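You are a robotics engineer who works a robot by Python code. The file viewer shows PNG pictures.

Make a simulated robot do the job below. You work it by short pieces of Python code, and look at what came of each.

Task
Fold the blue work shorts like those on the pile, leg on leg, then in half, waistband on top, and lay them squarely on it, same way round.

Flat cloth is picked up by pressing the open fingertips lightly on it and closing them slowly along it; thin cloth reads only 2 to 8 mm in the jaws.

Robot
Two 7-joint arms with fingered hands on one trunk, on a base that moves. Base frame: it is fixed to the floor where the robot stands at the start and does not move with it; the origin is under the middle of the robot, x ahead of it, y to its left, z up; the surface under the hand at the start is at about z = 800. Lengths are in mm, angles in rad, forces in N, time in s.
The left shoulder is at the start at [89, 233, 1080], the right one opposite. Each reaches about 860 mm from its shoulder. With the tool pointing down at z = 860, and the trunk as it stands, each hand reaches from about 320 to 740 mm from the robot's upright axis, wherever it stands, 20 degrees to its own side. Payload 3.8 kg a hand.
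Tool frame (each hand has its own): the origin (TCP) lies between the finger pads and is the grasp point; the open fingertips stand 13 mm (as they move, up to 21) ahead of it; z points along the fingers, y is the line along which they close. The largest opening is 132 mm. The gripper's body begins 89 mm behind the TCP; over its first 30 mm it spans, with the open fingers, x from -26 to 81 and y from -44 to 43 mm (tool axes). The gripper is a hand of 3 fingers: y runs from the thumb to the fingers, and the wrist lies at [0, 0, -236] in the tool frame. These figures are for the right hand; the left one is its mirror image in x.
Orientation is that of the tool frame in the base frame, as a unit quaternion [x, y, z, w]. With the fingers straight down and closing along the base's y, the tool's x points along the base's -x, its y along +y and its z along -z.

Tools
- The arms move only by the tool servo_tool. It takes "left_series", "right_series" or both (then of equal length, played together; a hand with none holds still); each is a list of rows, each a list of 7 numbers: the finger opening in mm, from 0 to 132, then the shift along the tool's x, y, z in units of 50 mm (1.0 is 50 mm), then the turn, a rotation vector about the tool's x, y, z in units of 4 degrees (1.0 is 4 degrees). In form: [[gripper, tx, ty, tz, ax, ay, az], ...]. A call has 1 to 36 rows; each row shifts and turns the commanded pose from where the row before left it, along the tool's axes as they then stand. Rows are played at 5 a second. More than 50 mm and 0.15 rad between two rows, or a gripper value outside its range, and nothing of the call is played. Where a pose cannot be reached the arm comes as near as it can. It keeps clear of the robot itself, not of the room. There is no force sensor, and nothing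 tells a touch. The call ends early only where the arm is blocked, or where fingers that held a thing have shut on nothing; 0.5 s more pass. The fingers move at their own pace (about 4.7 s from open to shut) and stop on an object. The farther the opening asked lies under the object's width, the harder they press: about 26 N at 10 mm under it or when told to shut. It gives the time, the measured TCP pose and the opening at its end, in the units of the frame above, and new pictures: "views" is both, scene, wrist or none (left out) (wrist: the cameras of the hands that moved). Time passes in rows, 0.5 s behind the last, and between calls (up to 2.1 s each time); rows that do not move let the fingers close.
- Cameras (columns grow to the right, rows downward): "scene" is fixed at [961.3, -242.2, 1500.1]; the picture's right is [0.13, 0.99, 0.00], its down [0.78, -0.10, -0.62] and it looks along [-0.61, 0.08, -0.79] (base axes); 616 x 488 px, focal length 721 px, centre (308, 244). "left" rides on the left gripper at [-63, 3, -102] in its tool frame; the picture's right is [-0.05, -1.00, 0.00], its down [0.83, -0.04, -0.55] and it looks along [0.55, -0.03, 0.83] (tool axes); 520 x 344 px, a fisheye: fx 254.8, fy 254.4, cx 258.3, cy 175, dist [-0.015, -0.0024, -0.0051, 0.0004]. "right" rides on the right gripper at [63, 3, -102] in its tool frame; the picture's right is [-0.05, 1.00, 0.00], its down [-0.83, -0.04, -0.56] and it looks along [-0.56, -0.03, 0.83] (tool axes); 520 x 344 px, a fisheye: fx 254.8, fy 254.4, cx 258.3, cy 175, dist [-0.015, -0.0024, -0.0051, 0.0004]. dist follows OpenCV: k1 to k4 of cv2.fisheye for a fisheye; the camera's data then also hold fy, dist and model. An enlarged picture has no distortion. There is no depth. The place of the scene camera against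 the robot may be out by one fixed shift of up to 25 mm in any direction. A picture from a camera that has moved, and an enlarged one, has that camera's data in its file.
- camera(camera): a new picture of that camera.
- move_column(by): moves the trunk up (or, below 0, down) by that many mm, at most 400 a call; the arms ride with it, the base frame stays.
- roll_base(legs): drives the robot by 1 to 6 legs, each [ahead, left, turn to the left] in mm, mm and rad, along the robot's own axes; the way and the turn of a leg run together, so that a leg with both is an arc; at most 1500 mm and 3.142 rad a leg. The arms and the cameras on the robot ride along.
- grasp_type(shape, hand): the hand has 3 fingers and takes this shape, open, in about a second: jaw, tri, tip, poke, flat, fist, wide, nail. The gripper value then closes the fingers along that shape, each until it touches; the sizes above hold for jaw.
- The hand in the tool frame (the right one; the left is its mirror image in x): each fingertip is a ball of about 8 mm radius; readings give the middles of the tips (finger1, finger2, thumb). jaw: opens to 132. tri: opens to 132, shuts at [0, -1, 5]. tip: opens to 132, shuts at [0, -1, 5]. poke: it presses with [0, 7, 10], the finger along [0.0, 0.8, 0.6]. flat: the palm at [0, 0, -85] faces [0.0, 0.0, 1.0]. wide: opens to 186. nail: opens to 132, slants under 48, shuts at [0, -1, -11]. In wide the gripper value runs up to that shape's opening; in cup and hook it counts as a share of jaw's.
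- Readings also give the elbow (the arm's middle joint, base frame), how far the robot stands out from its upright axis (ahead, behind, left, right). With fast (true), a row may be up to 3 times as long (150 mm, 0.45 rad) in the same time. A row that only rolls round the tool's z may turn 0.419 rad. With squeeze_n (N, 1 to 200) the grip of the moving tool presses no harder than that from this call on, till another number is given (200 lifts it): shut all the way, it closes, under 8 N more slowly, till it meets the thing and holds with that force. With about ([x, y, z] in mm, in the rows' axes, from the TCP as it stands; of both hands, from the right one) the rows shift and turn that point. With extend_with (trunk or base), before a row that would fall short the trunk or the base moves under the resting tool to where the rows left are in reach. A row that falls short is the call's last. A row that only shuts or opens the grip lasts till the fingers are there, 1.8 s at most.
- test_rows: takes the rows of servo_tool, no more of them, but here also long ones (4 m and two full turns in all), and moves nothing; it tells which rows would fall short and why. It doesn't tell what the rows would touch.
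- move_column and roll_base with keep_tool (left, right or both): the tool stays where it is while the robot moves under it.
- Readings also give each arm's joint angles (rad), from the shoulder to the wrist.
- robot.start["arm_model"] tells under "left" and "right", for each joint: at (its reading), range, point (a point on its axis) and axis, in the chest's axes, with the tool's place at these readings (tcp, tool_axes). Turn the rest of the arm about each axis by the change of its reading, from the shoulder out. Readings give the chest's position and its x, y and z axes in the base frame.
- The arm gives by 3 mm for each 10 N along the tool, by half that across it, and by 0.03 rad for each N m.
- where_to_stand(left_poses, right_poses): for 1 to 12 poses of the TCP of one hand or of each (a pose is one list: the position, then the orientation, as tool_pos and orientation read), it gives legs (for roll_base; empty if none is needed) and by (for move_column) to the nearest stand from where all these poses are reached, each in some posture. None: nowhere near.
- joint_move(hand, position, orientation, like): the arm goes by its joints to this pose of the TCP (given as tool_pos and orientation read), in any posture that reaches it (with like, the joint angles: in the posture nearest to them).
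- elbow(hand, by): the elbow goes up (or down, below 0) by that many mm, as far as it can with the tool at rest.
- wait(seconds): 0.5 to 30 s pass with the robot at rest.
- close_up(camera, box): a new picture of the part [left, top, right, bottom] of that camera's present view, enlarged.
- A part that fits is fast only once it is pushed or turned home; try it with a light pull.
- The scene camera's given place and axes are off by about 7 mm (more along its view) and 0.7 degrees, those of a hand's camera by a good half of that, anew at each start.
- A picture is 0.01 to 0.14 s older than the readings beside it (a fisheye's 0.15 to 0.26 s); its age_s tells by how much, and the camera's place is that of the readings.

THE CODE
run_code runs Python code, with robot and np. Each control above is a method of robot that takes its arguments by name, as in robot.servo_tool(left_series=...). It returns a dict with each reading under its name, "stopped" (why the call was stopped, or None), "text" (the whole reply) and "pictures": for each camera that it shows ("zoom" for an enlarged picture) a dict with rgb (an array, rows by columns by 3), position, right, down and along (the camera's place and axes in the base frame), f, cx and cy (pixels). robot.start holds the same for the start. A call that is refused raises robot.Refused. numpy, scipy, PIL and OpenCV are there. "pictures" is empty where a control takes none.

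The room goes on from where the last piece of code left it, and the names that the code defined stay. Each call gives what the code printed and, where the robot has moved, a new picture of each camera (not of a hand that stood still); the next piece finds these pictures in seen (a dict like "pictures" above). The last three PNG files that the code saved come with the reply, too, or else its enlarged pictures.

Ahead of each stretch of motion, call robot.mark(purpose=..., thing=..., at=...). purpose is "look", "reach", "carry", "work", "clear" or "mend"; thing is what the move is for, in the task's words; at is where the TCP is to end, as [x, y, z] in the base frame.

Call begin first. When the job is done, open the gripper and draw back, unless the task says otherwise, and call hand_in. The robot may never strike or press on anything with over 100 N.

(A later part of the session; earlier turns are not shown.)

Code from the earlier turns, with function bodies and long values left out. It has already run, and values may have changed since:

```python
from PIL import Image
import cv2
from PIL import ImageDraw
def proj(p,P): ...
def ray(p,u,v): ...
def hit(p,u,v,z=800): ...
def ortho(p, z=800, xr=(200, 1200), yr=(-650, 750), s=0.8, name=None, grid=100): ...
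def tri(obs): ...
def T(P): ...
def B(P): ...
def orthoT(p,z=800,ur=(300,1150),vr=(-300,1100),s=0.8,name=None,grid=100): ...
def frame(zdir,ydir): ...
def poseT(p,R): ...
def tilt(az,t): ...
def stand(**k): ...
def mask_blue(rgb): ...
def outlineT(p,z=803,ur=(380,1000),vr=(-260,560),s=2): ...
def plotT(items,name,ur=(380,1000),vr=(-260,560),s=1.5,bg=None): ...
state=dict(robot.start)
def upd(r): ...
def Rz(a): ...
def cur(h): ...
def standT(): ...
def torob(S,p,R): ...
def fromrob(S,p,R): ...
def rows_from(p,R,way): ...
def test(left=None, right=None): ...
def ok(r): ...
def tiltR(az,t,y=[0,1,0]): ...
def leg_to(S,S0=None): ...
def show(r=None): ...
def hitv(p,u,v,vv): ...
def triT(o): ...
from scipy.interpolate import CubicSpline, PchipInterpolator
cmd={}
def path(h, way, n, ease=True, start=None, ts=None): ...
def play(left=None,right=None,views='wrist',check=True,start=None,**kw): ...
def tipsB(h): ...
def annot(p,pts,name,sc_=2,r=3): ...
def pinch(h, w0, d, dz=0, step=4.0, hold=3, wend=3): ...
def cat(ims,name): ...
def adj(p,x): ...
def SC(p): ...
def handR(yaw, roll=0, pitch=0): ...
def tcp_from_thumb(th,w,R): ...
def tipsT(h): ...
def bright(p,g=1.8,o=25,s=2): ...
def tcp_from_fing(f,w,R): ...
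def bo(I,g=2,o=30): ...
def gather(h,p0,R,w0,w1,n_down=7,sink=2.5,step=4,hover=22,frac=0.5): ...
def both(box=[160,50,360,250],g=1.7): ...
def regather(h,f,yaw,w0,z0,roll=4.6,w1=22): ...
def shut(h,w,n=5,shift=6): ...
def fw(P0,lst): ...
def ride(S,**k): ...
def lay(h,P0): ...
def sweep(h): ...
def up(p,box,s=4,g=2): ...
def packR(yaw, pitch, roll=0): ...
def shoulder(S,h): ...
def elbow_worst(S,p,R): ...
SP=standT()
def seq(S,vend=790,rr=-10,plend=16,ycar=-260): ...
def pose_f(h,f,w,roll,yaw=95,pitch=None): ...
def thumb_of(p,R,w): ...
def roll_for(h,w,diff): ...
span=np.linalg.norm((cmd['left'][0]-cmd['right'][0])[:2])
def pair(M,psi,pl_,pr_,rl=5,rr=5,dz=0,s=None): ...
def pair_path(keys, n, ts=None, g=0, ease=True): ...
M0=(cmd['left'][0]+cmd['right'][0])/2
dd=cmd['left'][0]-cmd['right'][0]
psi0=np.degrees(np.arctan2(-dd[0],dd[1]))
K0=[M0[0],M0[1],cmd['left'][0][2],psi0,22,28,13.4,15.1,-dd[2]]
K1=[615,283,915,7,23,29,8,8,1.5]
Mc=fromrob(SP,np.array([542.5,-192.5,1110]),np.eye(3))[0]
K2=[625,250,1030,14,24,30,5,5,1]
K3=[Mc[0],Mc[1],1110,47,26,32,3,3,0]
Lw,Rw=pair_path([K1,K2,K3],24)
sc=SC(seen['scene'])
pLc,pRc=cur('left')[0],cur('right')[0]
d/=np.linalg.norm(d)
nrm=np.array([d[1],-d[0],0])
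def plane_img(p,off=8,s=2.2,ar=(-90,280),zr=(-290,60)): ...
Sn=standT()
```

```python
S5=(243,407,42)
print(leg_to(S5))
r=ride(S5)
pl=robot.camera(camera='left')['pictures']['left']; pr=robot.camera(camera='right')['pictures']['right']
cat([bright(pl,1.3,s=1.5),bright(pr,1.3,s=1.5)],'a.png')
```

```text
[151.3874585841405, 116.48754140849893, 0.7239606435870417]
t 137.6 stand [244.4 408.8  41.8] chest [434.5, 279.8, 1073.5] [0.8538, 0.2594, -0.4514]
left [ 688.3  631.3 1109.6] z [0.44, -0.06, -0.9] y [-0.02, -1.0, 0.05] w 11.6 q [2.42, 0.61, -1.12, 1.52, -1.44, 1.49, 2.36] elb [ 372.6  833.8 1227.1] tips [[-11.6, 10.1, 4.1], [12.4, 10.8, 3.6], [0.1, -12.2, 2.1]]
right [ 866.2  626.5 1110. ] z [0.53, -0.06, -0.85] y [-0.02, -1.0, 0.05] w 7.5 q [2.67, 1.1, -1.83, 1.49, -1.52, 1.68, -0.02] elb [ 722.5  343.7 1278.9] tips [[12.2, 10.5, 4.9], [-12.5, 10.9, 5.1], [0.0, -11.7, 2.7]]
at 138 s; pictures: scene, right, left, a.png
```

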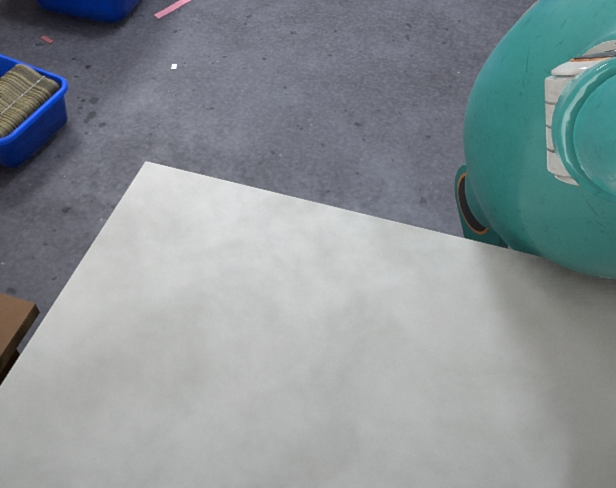

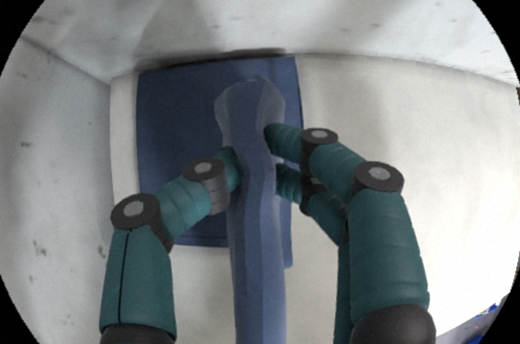

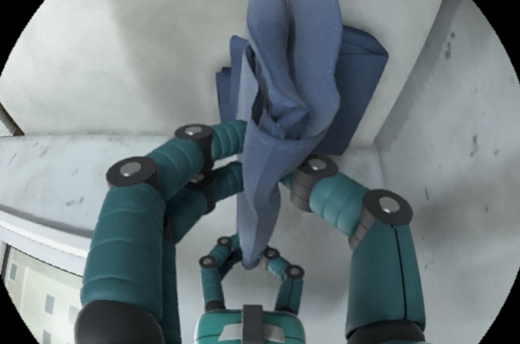

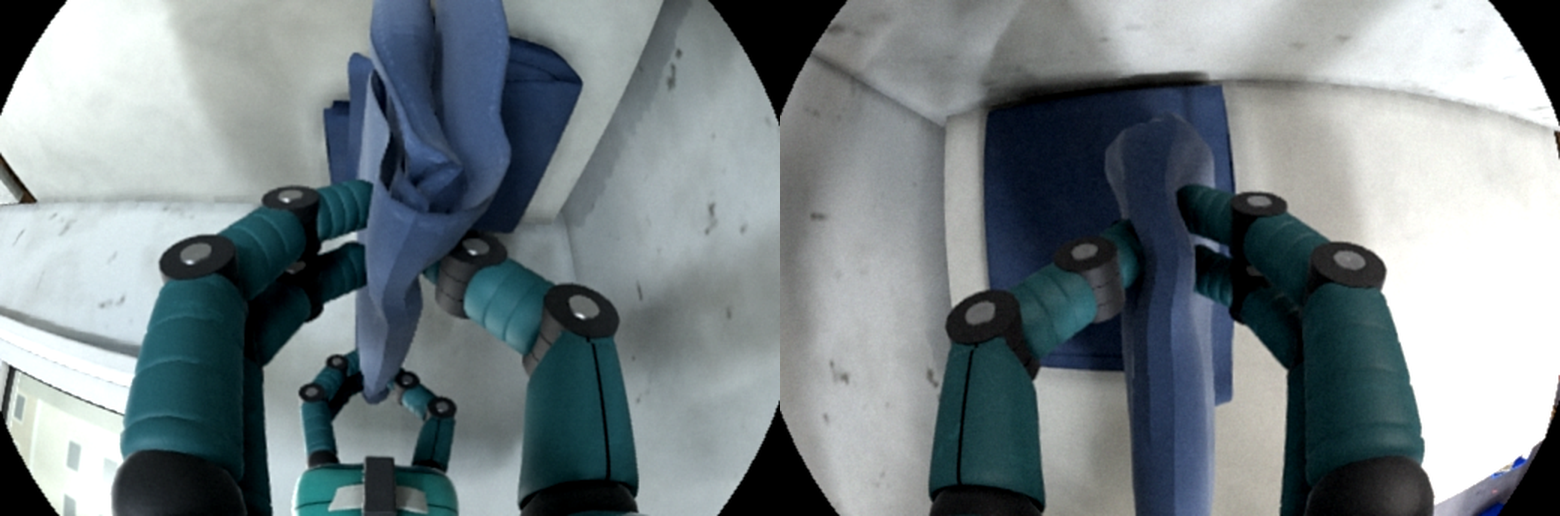

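```python
PR1=pr; PL1=pl
def gam(p,g=1.6):
    q=dict(p); q['rgb']=(255*(p['rgb']/255.)**(1/g)).astype(np.uint8); return q
a=orthoT(gam(pr),z=845,ur=(700,1080),vr=(500,900),s=2.0,grid=20)
b=orthoT(gam(pl),z=845,ur=(700,1080),vr=(500,900),s=2.0,grid=20)
W=Image.new('RGB',(a.width*2,a.height)); W.paste(b,(0,0)); W.paste(a,(a.width,0)); W.save('o.png')
ZR1=robot.close_up(camera='right',box=[100,30,330,280])['pictures']['zoom']
ZL1=robot.close_up(camera='left',box=[200,0,420,180])['pictures']['zoom']
cat([bright(ZL1,1.8,s=1.5),bright(ZR1,1.8,s=1.5)],'a.png')
print(ZR1['rgb'].shape,ZL1['rgb'].shape)
```

```text
(520, 520, 3) (520, 520, 3)
at 141 s; pictures: o.png, a.png
```

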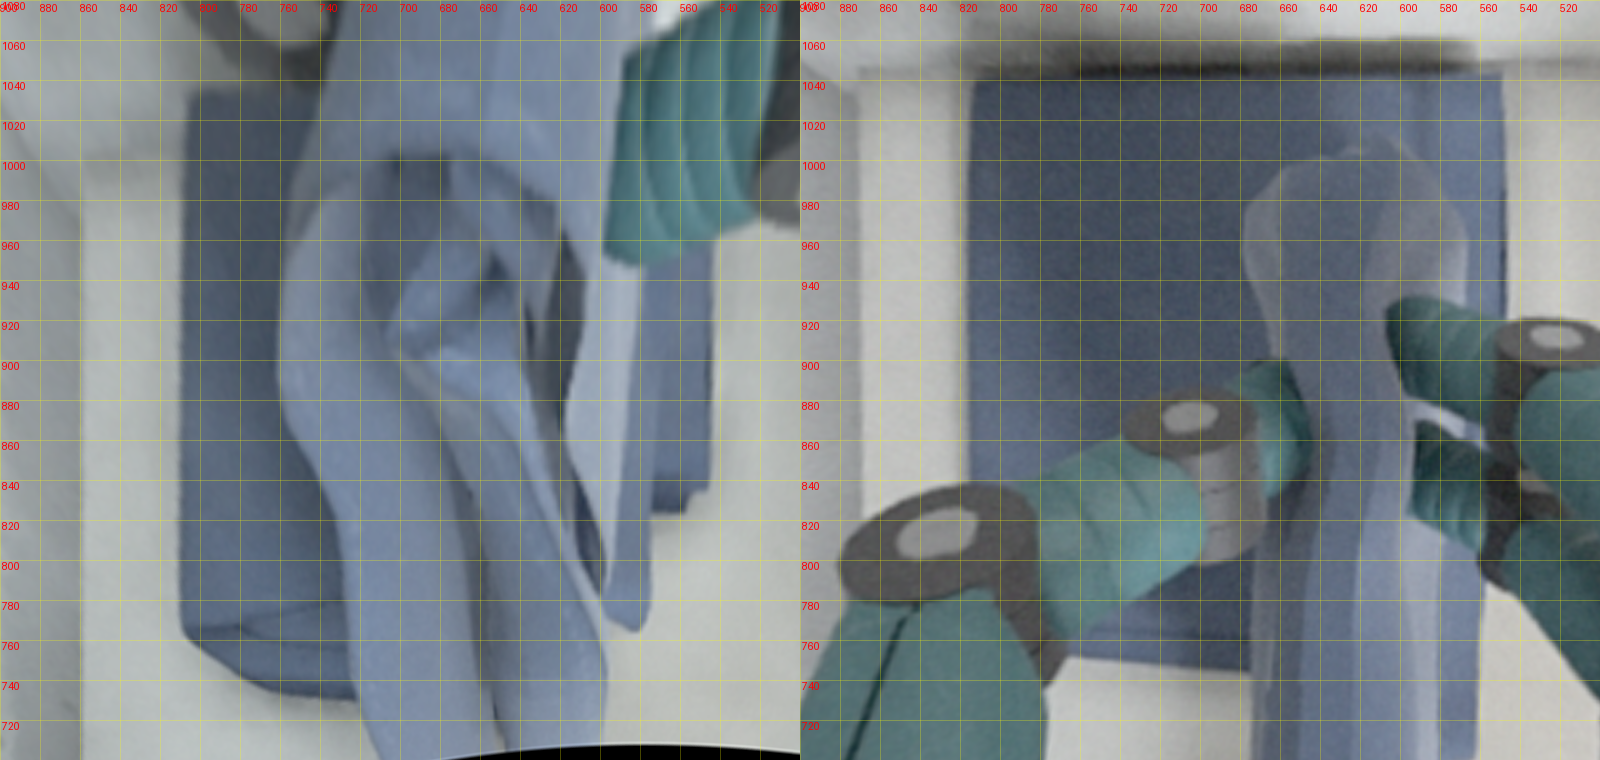

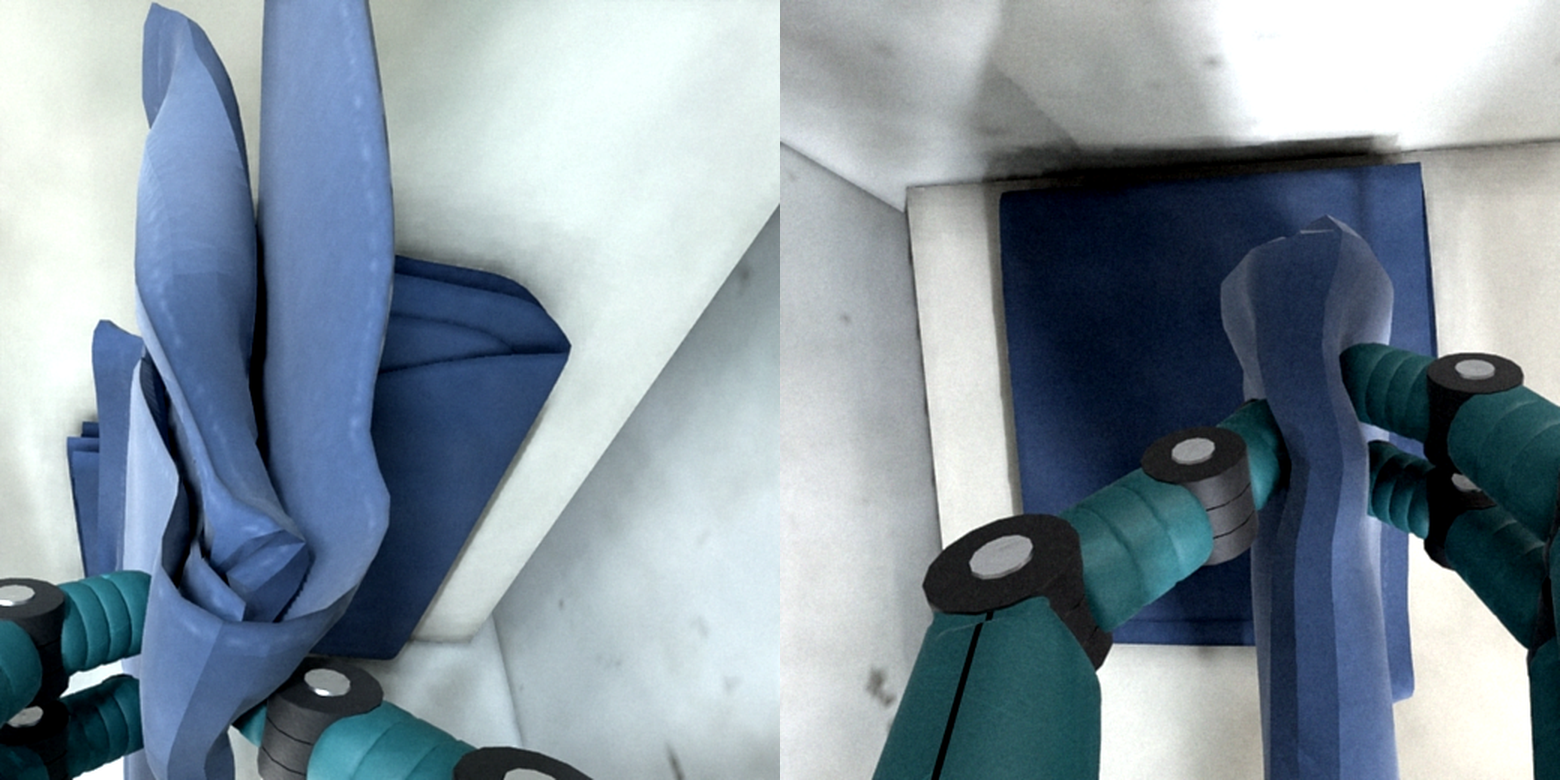

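```python
def tz(l,r_,A=None,Bp=None,s=1.5): return triT([(A or ZL1,l[0]/s,l[1]/s),(Bp or ZR1,(r_[0]-780)/s,r_[1]/s)])
print('pile far-left',tz((400,657),(1003,194)))
print('table far-left',tz((472,640),(906,187)))
print('band outer corner',tz((100,322),(1410,699)))
def hz(p,u,v,z,s=1.5): return T(hit(p,u/s,v/s,z))
for z in (835,845,855):
    print(z,'far-right',hz(ZR1,1420-780,164,z),'far-left',hz(ZR1,223,194,z),'near-left',hz(ZL1,570,350,z),'band near',hz(ZL1,68,438,z), 'far-left(L)',hz(ZL1,400,657,z))
print('table corner R',hz(ZR1,126,187,800),'L',hz(ZL1,472,640,800),'wall foot',hz(ZR1,770,143,800))
print(PR1['position'],T(PR1['position']),T(PL1['position']))
```

```text
pile far-left (array([1041.2,  814.8,  837.6]), array([1., 1.]))
table far-left (array([1071.1,  901.5,  789.8]), array([1.8, 1.8]))
band outer corner (array([728.5, 585.8, 913.4]), array([0.8, 0.8]))
835 far-right [1045.4  546.1  835. ] far-left [1042.2  814.9  835. ] near-left [769.6 814.8 835. ] band near [842.8 544.4 835. ] far-left(L) [1045.1  817.4  835. ]
845 far-right [1040.8  548.2  845. ] far-left [1037.8  810.2  845. ] near-left [764.2 809.5 845. ] band near [835.3 547.  845. ] far-left(L) [1031.6  811.9  845. ]
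855 far-right [1036.3  550.3  855. ] far-left [1033.3  805.6  855. ] near-left [758.8 804.1 855. ] band near [827.7 549.6 855. ] far-left(L) [1018.1  806.5  855. ]
table corner R [1066.7  897.3  800. ] L [1057.4  892.3  800. ] wall foot [1070.6  445.1  800. ]
[1050.9  203.  1230. ] [ 865.5  629.6 1230. ] [ 587.2  633.2 1174. ]
at 141 s; pictures: none, as the robot has not moved
```

```python
Sn=standT()
def tk(keys):
    Ls=[];Rs=[]
    for q in keys:
        a,b=pair(q[:3],*q[3:]); Ls.append((Sn,)+a); Rs.append((Sn,)+b)
    t=test(Ls,Rs)['text']
    msg='OK' if t.startswith('every') else ' | '.join(l.replace('hand would fall short: ','')[:130] for l in t.split('\n') if 'fall short' in l)
    return [round(elbow_worst(Sn,x[1],x[2])) for x in Ls],msg
for rl,rr,pr_ in [(0,0,34),(5,0,34),(10,5,34),(10,10,34),(15,10,36),(10,5,38),(10,10,40)]:
    keys=[[904,530,1085,90,28,33,2,2,0],[904,618,995,90,25,33,rl*.5,rr*.5,0],[904,764,866,90,20,pr_,rl,rr,0],[904,815,868,90,20,pr_,rl*.5,min(rr,0),0]]
    print(rl,rr,pr_,tk(keys))
```

```text
0 0 34 ([676, 750, 801, 804], 'right row 4 (row 4: the arm is stretched; short by 39.0 mm and 0.0 rad; no clear posture reaches the last pose from here; it does ')
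5 0 34 ([676, 755, 803, 803], 'right row 4 (row 4: the arm is stretched; short by 39.0 mm and 0.0 rad; no clear posture reaches the last pose from here; it does ')
10 5 34 ([676, 761, 804, 801], 'right row 3, 4 (row 3: the arm is stretched; short by 5.0 mm and 0.0 rad; no clear posture reaches the last pose from here; it doe')
10 10 34 ([676, 761, 804, 801], 'right row 3, 4 (row 3: the arm is stretched; short by 25.0 mm and 0.017 rad; no clear posture reaches the last pose from here; it ')
15 10 36 ([676, 766, 804, 798], 'right row 3, 4 (row 3: the arm is stretched; short by 19.0 mm and 0.017 rad; no clear posture reaches the last pose from here; it ')
10 5 38 ([676, 761, 804, 801], 'right row 4 (row 4: the arm is stretched; short by 42.0 mm and 0.087 rad; no clear posture reaches the last pose from here; it doe')
10 10 40 ([676, 761, 804, 801], 'right row 3, 4 (row 3: the arm is stretched; short by 5.0 mm and 0.0 rad; the last pose is in reach with the trunk moved by -200.0')
at 142 s; pictures: scene
```

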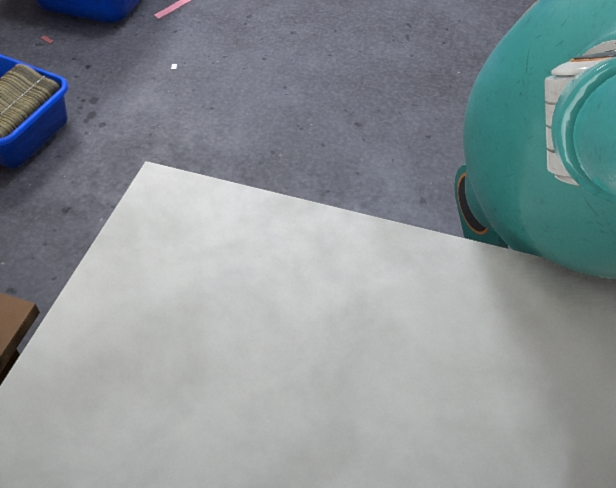

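```python
M0=(cmd['left'][0]+cmd['right'][0])/2; dd=cmd['left'][0]-cmd['right'][0]; psi0=np.degrees(np.arctan2(-dd[0],dd[1])); print(M0,psi0)
Ka=[M0[0],M0[1],M0[2],psi0,26,32,3,3,0]
Kb=[862,548,1102,89.5,27,33,2,2,0]
Kc=[902,532,1075,90,28,33,2,1,0]
Kd=[904,563,1035,90,27,33,3,0,0]
Ke=[904,618,995,90,25,33,5,0,0]
Lw,Rw=pair_path([Ka,Kb,Kc,Kd,Ke],26,ts=[0,0.33,0.55,0.75,1.0])
print(np.array([w[1] for w in Rw]).round(0).tolist())
robot.mark(purpose='carry',thing='folded blue work shorts onto the pile',at=B([815,764,866]).tolist())
r=play(Lw,Rw,start=dict(cmd),views='wrist')
```

```text
[ 777.3  628.9 1109.8] 88.46296923828524
[[872.0, 620.0, 1110.0], [879.0, 613.0, 1110.0], [887.0, 604.0, 1109.0], [896.0, 595.0, 1109.0], [905.0, 585.0, 1108.0], [915.0, 575.0, 1107.0], [926.0, 566.0, 1106.0], [936.0, 557.0, 1105.0], [946.0, 550.0, 1103.0], [956.0, 545.0, 1101.0], [968.0, 540.0, 1096.0], [979.0, 536.0, 1090.0], [988.0, 533.0, 1083.0], [992.0, 532.0, 1075.0], [993.0, 535.0, 1066.0], [993.0, 543.0, 1056.0], [994.0, 552.0, 1046.0], [994.0, 561.0, 1037.0], [994.0, 570.0, 1029.0], [994.0, 578.0, 1022.0], [994.0, 586.0, 1015.0], [994.0, 594.0, 1010.0], [994.0, 601.0, 1005.0], [994.0, 608.0, 1001.0], [994.0, 613.0, 998.0], [994.0, 618.0, 995.0]]
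left err [ 0.7 -0.8  0.1]
right err [-0.3 -0.5 -0.7]
t 147.8 stand [244.4 408.9  41.8] chest [434.6, 280.0, 1073.4] [0.8536, 0.2595, -0.4517]
left [815.  617.2 995.1] z [0.43, -0.08, -0.9] y [-0.0, -1.0, 0.09] w 11.2 q [2.31, 0.25, -1.25, 0.99, -1.55, 1.29, 2.13] elb [ 445.9  759.9 1159. ] tips [[-11.6, 10.1, 4.1], [12.4, 10.8, 3.6], [0.1, -12.2, 2.1]]
right [993.4 617.5 994.3] z [0.55, -0.0, -0.84] y [-0.0, -1.0, 0.0] w 7.5 q [2.4, 1.15, -1.9, 1.33, -1.67, 1.32, -0.17] elb [ 758.9  338.9 1215. ] tips [[12.2, 10.5, 4.9], [-12.5, 10.9, 5.1], [0.0, -11.7, 2.7]]
at 148 s; pictures: scene, right, left
```

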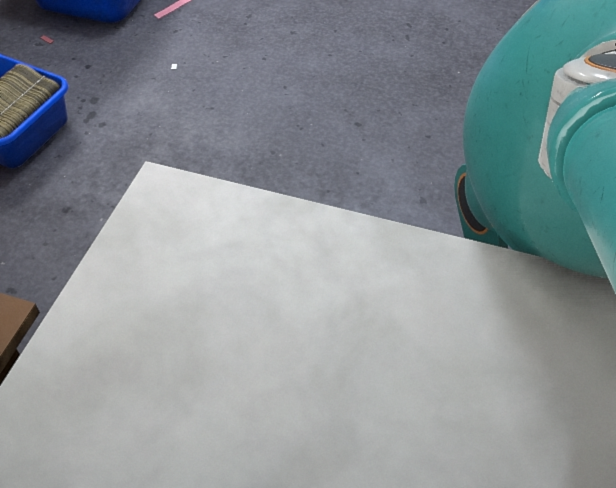

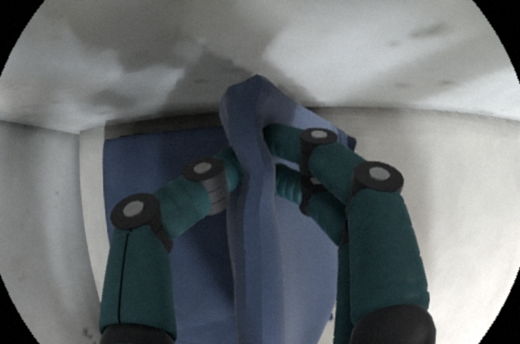

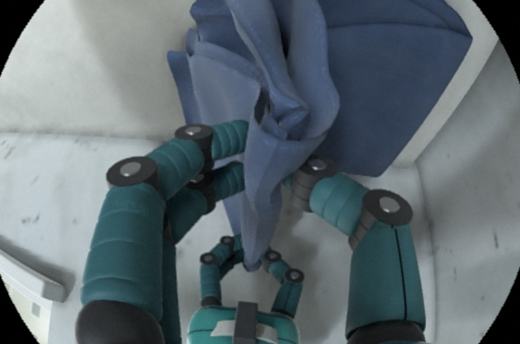

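```python
ZL2=robot.close_up(camera='left',box=[140,0,340,160])['pictures']['zoom']
ZR2=robot.close_up(camera='right',box=[220,60,400,240])['pictures']['zoom']
cat([bright(ZL2,1.8,s=1.5),bright(ZR2,1.8,s=1.5)],'a.png')
pl=seen['left']; pr=seen['right']
a=orthoT(gam(pr),z=845,ur=(700,1080),vr=(480,880),s=2.0,grid=20)
b=orthoT(gam(pl),z=845,ur=(700,1080),vr=(480,880),s=2.0,grid=20)
W=Image.new('RGB',(a.width*2,a.height)); W.paste(b,(0,0)); W.paste(a,(a.width,0)); W.save('o.png')
```

```text
at 148 s; pictures: a.png, o.png
```

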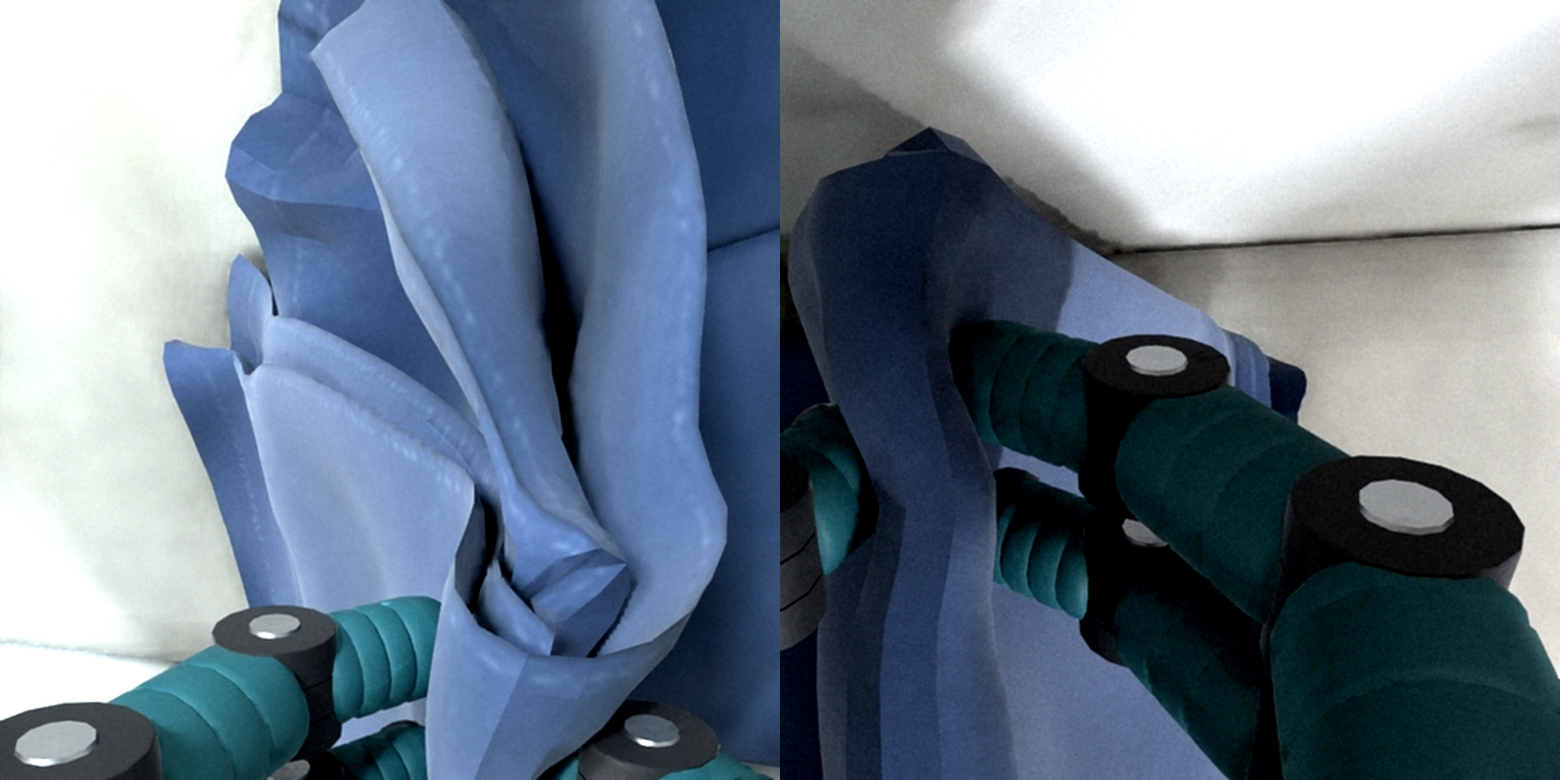

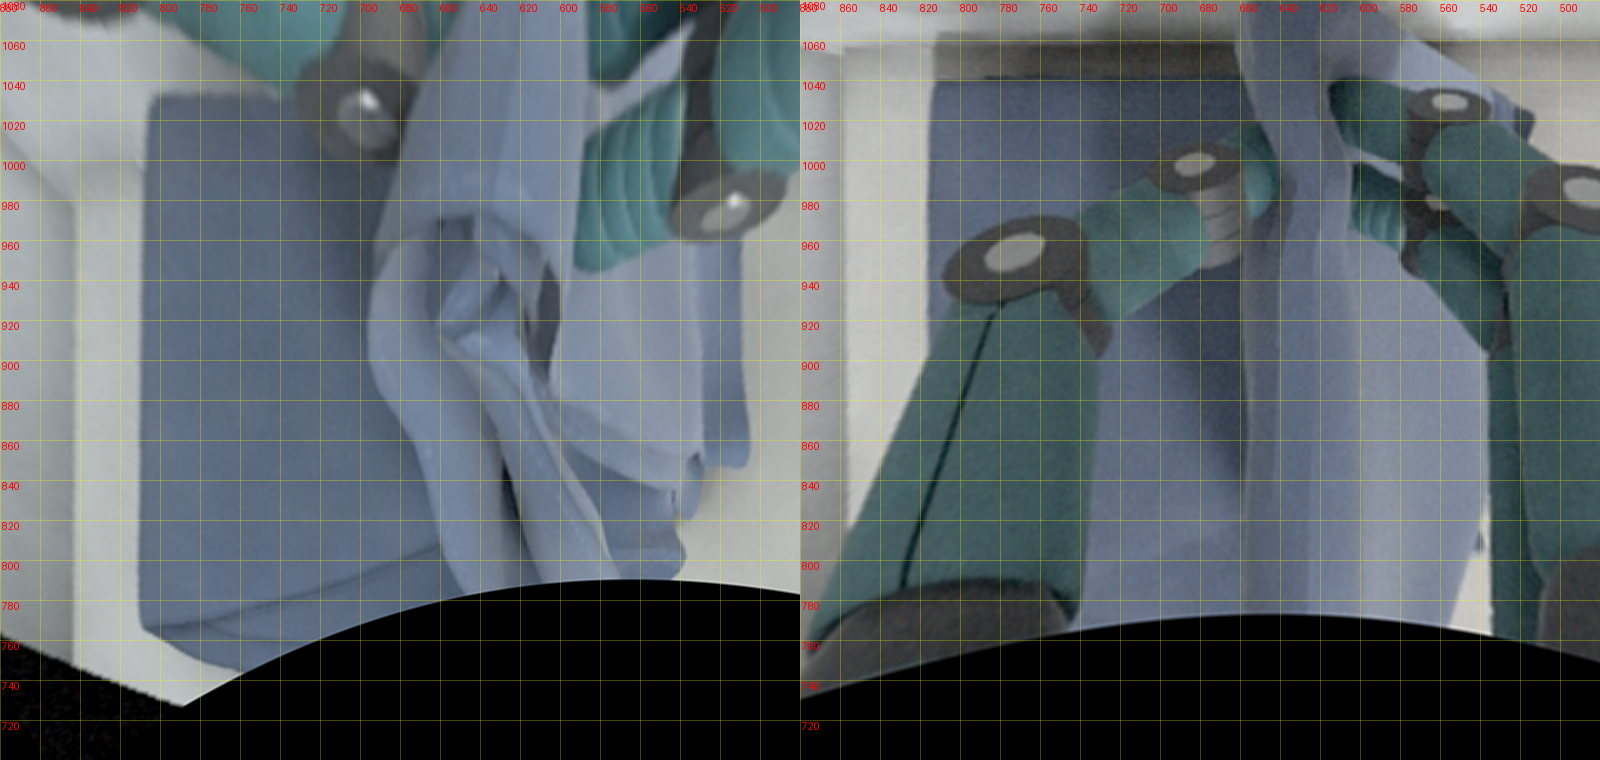

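```python
Kf=[905,682,945,90,23,33.5,8,0,0]
Kg=[905,738,893,90,21,34,10,-2,0]
Lw,Rw=pair_path([Ke,Kf,Kg],13)
r=play(Lw,Rw,start=dict(cmd),views='wrist')
pl=r['pictures']['left']; pr=r['pictures']['right']
a=orthoT(gam(pr),z=850,ur=(700,1080),vr=(480,880),s=2.0,grid=20)
b=orthoT(gam(pl),z=850,ur=(700,1080),vr=(480,880),s=2.0,grid=20)
W=Image.new('RGB',(a.width*2,a.height)); W.paste(b,(0,0)); W.paste(a,(a.width,0)); W.save('o.png')
cat([bright(pl,1.5,s=1.5),bright(pr,1.5,s=1.5)],'a.png')
```

```text
left err [ 0.5 -0.5  0.4]
right err [-0.9 -0.3 -0.4]
t 151.6 stand [244.4 408.9  41.8] chest [434.4, 279.6, 1073.4] [0.8537, 0.2596, -0.4514]
left [815.8 737.5 893.4] z [0.36, -0.16, -0.92] y [-0.0, -0.98, 0.17] w 11.2 q [2.08, 0.32, -1.25, 0.8, -1.49, 1.24, 1.78] elb [ 433.9  804.  1093. ] tips [[-11.6, 10.1, 4.1], [12.4, 10.8, 3.6], [0.1, -12.2, 2.1]]
right [993.8 737.7 892.6] z [0.55, 0.03, -0.83] y [-0.0, -1.0, -0.03] w 7.8 q [2.17, 0.73, -1.85, 0.85, -1.68, 1.18, -0.16] elb [ 736.6  464.4 1135.8] tips [[12.5, 8.8, 4.1], [-12.5, 10.9, 5.1], [0.0, -11.7, 2.7]]
at 152 s; pictures: scene, right, left, o.png, a.png
```

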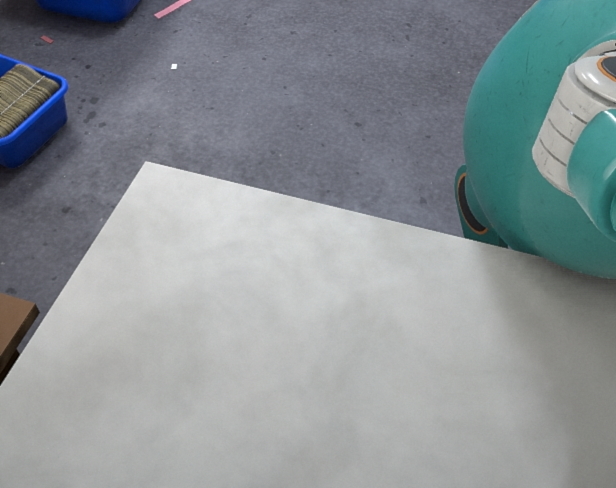

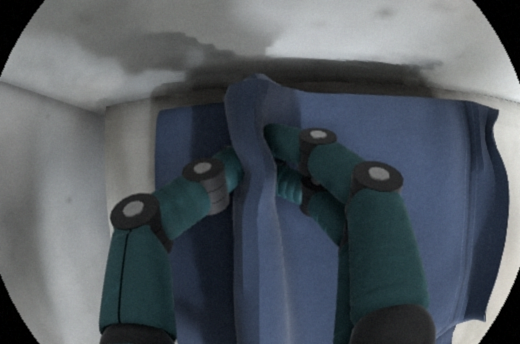

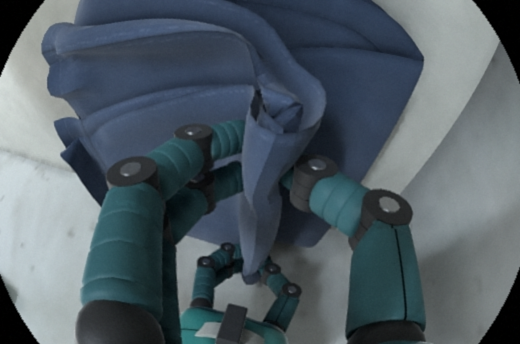

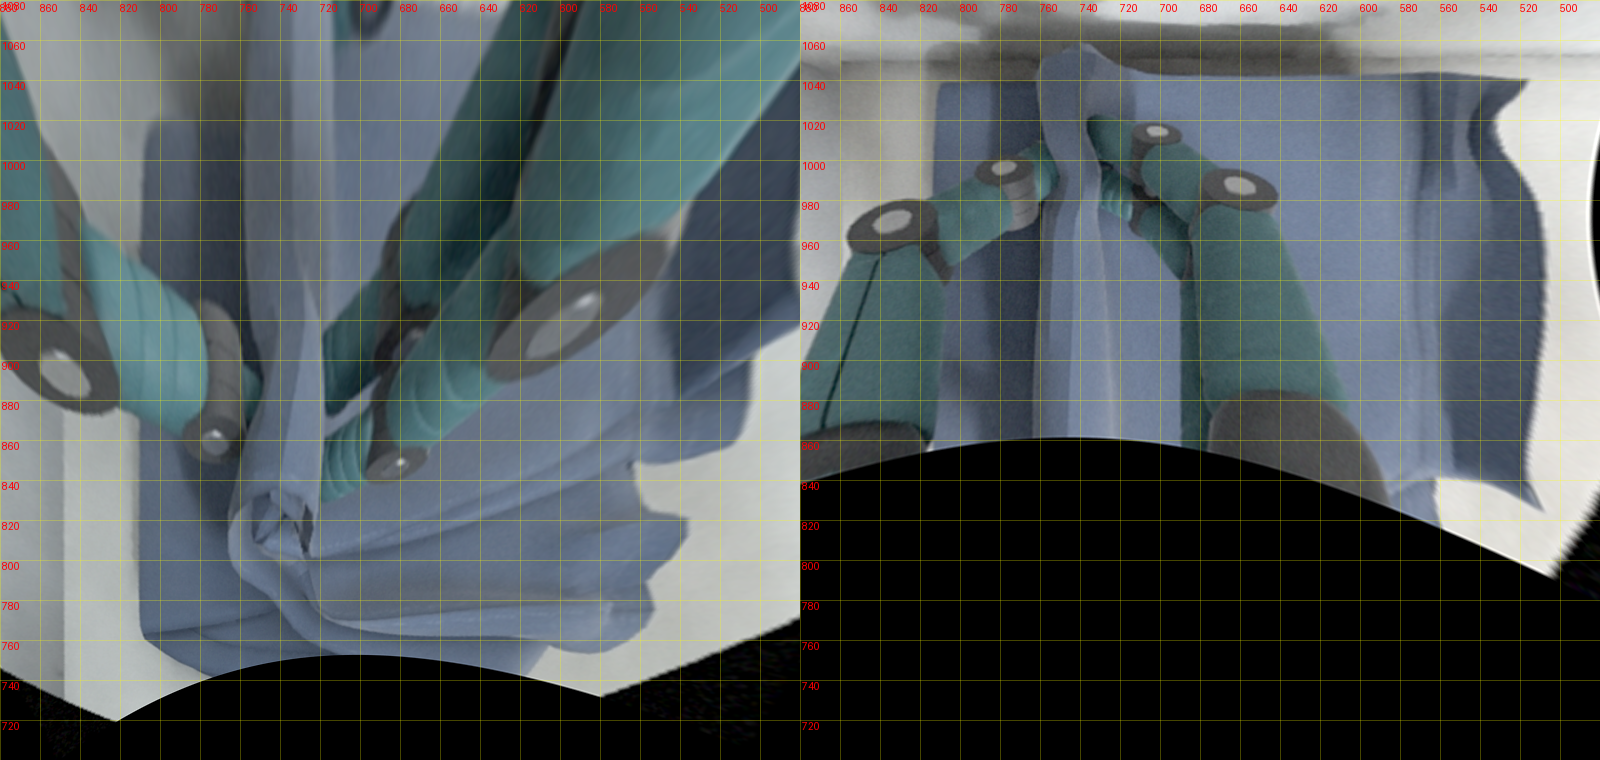

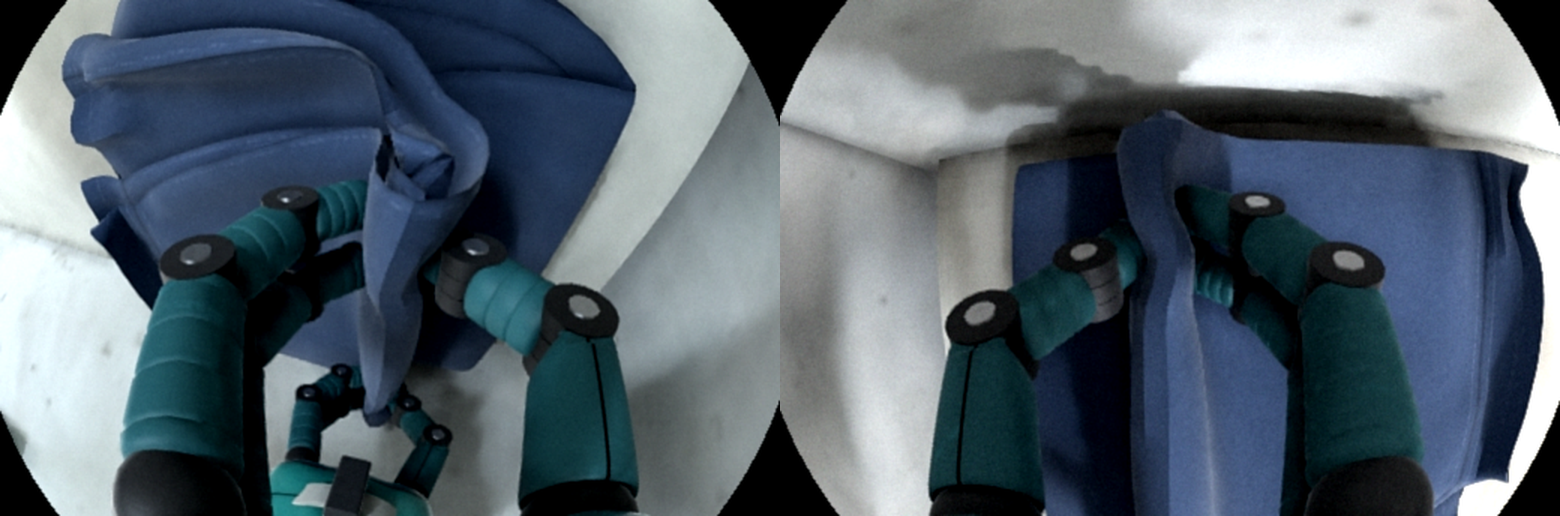

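```python
Kh=[904,757,878,90,20.5,34,11,-3,1]
Ki=[904,766,866,90,20,34,12,-4,1.5]
Lw,Rw=pair_path([Kg,Kh,Ki],7)
r=play(Lw,Rw,start=dict(cmd),views='wrist')
print(tipsT('left'),tipsT('right'))
def look(r,z=855):
    global pl,pr
    pl=r['pictures']['left']; pr=r['pictures']['right']
    a=orthoT(gam(pr),z=z,ur=(700,1080),vr=(480,880),s=2.0,grid=20)
    b=orthoT(gam(pl),z=z,ur=(700,1080),vr=(480,880),s=2.0,grid=20)
    W=Image.new('RGB',(a.width*2,a.height)); W.paste(b,(0,0)); W.paste(a,(a.width,0)); W.save('o.png')
    cat([bright(pl,1.5,s=1.5),bright(pr,1.5,s=1.5)],'a.png')
look(r)
```

```text
left err [ 0.2 -2.7  3.5]
right err [-0.3 -4.1  7.4]
t 153.4 stand [244.4 408.9  41.8] chest [432.5, 279.2, 1073.6] [0.8546, 0.2597, -0.4497]
left [814.5 763.3 869.5] z [0.35, -0.2, -0.91] y [-0.0, -0.98, 0.21] w 11.6 q [2.03, 0.31, -1.23, 0.68, -1.46, 1.23, 1.65] elb [ 434.3  803.3 1076.9] tips [[-11.8, 12.6, 4.5], [12.4, 10.8, 3.6], [0.1, -12.2, 2.1]]
right [993.4 761.9 874.9] z [0.56, 0.05, -0.83] y [-0.01, -1.0, -0.06] w 8.8 q [2.11, 0.62, -1.83, 0.67, -1.67, 1.14, -0.2] elb [ 721.6  491.8 1112.2] tips [[12.5, 8.8, 4.1], [-11.7, 12.9, 3.9], [0.0, -11.7, 2.7]]
[[805.  749.2 864. ]
 [827.4 752.9 872.8]
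 [815.4 774.8 865. ]] [[1006.   752.9  878. ]
 [ 985.8  749.7  864.3]
 [ 995.   773.8  873.4]]
at 153 s; pictures: scene, right, left, o.png, a.png
```

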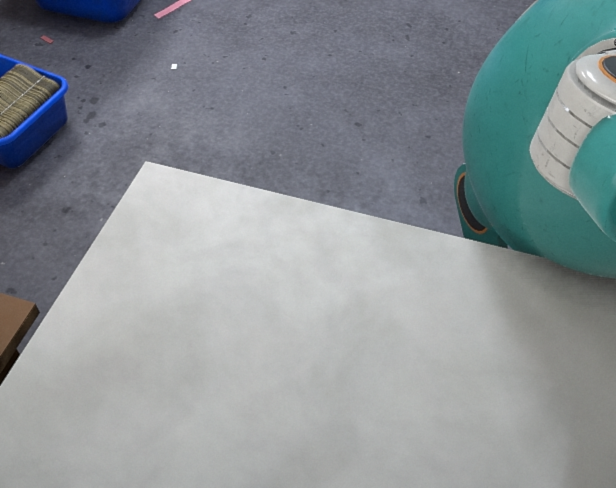

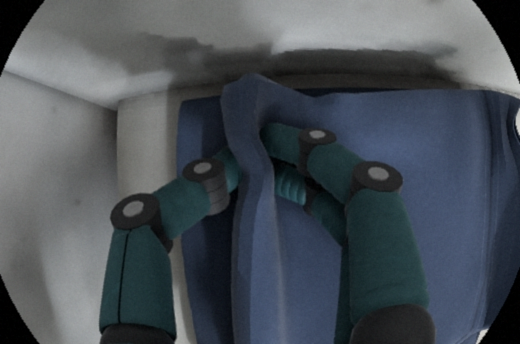

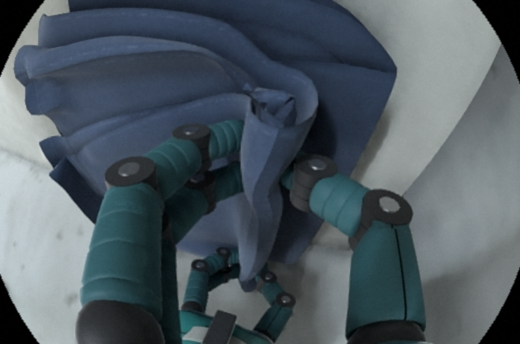

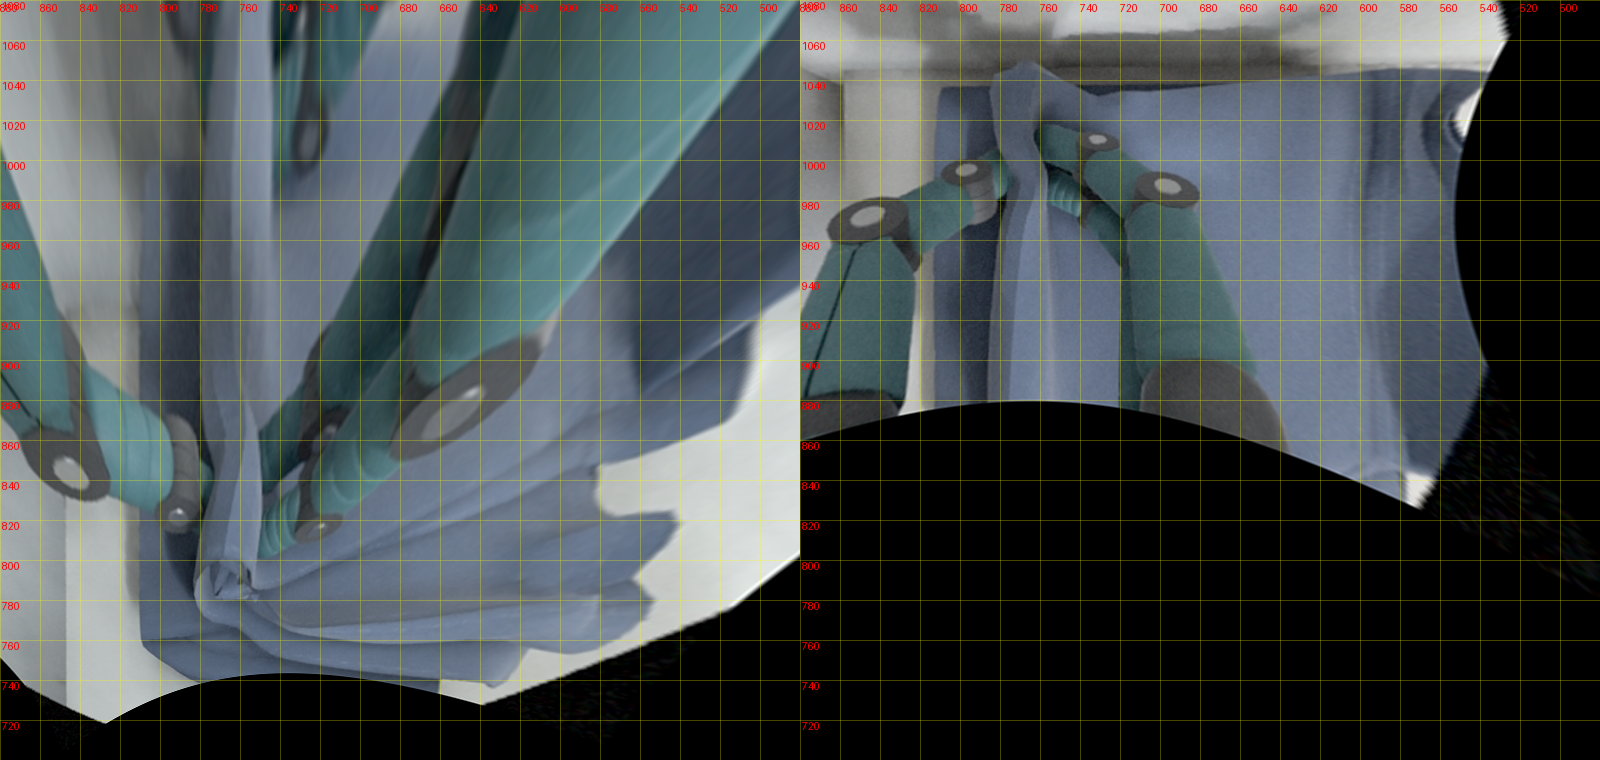

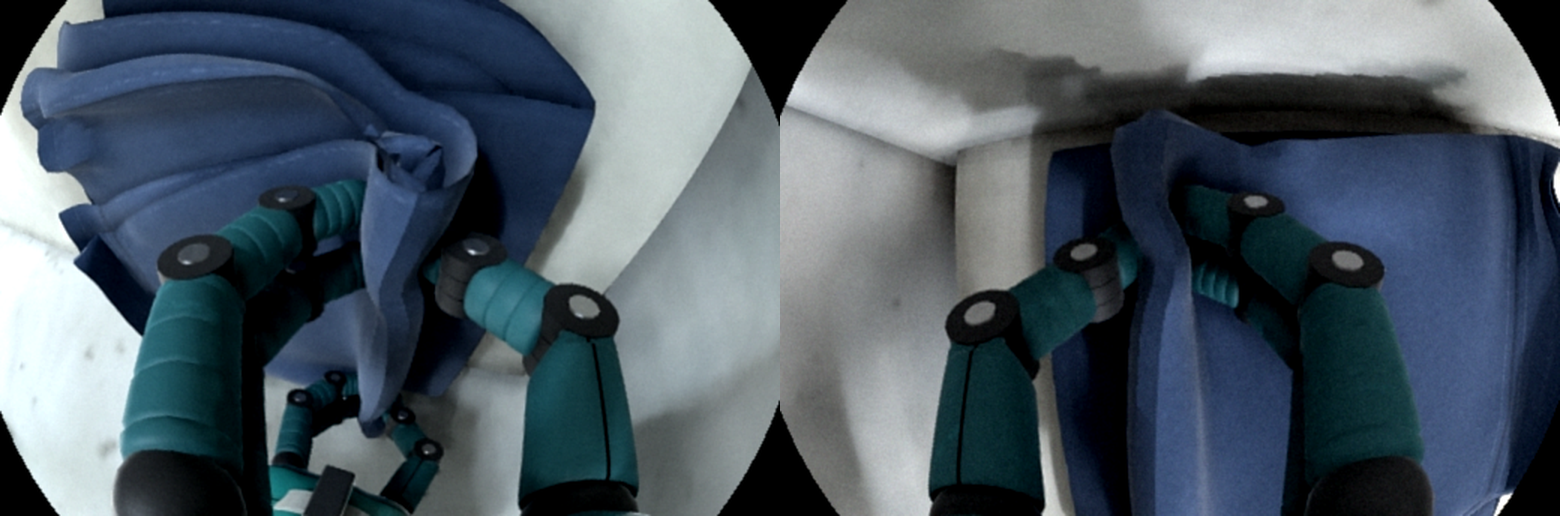

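```python
FL={'left':np.array([805.2,750.5,863.3]),'right':np.array([985.8,751,863.6])}
Wd={}
for h,ro0,ro1,pit in (('left',12,4,20),('right',-4,-8,34)):
    W=[]; ws=[10,14,20,26,32,38,44,50,56,60,60]
    for i,w in enumerate(ws):
        ro=ro0+(ro1-ro0)*min(1,i/9); p,R=pose_f(h,FL[h],w,ro,yaw=180,pitch=pit); W.append((0 if i==0 else w,p,R))
    Wd[h]=W; print(h,cmd[h][0],W[0][1],W[-1][1],thumb_of(W[-1][1],W[-1][2],60))
robot.mark(purpose='clear',thing='folded blue work shorts on the pile',at=B(Wd['left'][-1][1]).tolist())
r=play(Wd['left'],Wd['right'],start=dict(cmd),views='wrist')
if r: print(tipsT('left'),tipsT('right')); look(r)
```

```text
left [814.3 766.  866. ] [814.5 765.1 869.3] [814.5 789.  869.5] [816.  827.9 862.7]
right [993.7 766.  867.5] [993.2 763.2 875.7] [993.2 787.1 880. ] [995.6 826.5 881.9]
left err [ 0.2 -0.2  0.8]
right err [-0.7  0.4  0.6]
t 156.0 stand [244.4 408.9  41.8] chest [434.0, 280.3, 1073.3] [0.8538, 0.2595, -0.4513]
left [814.7 788.8 870.3] z [0.34, -0.07, -0.94] y [-0.0, -1.0, 0.07] w 61.5 q [2.07, 0.31, -1.29, 0.68, -1.53, 1.24, 1.66] elb [ 435.6  800.4 1087.1] tips [[-12.3, 42.1, 4.7], [12.3, 38.3, 4.6], [0.7, -38.6, 3.8]]
right [992.5 787.5 880.6] z [0.56, 0.11, -0.82] y [-0.0, -0.99, -0.14] w 60.9 q [2.11, 0.58, -1.8, 0.6, -1.66, 1.09, -0.21] elb [ 713.5  502.2 1107.9] tips [[12.0, 37.5, 4.7], [-12.3, 42.0, 4.2], [0.2, -39.2, 3.8]]
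[[804.7 746.2 864.7]
 [827.8 750.6 872.9]
 [816.8 827.1 864.2]] [[1005.   749.9  878.3]
 [ 984.6  747.3  864.6]
 [ 994.9  826.7  883. ]]
at 156 s; pictures: scene, right, left, o.png, a.png
```

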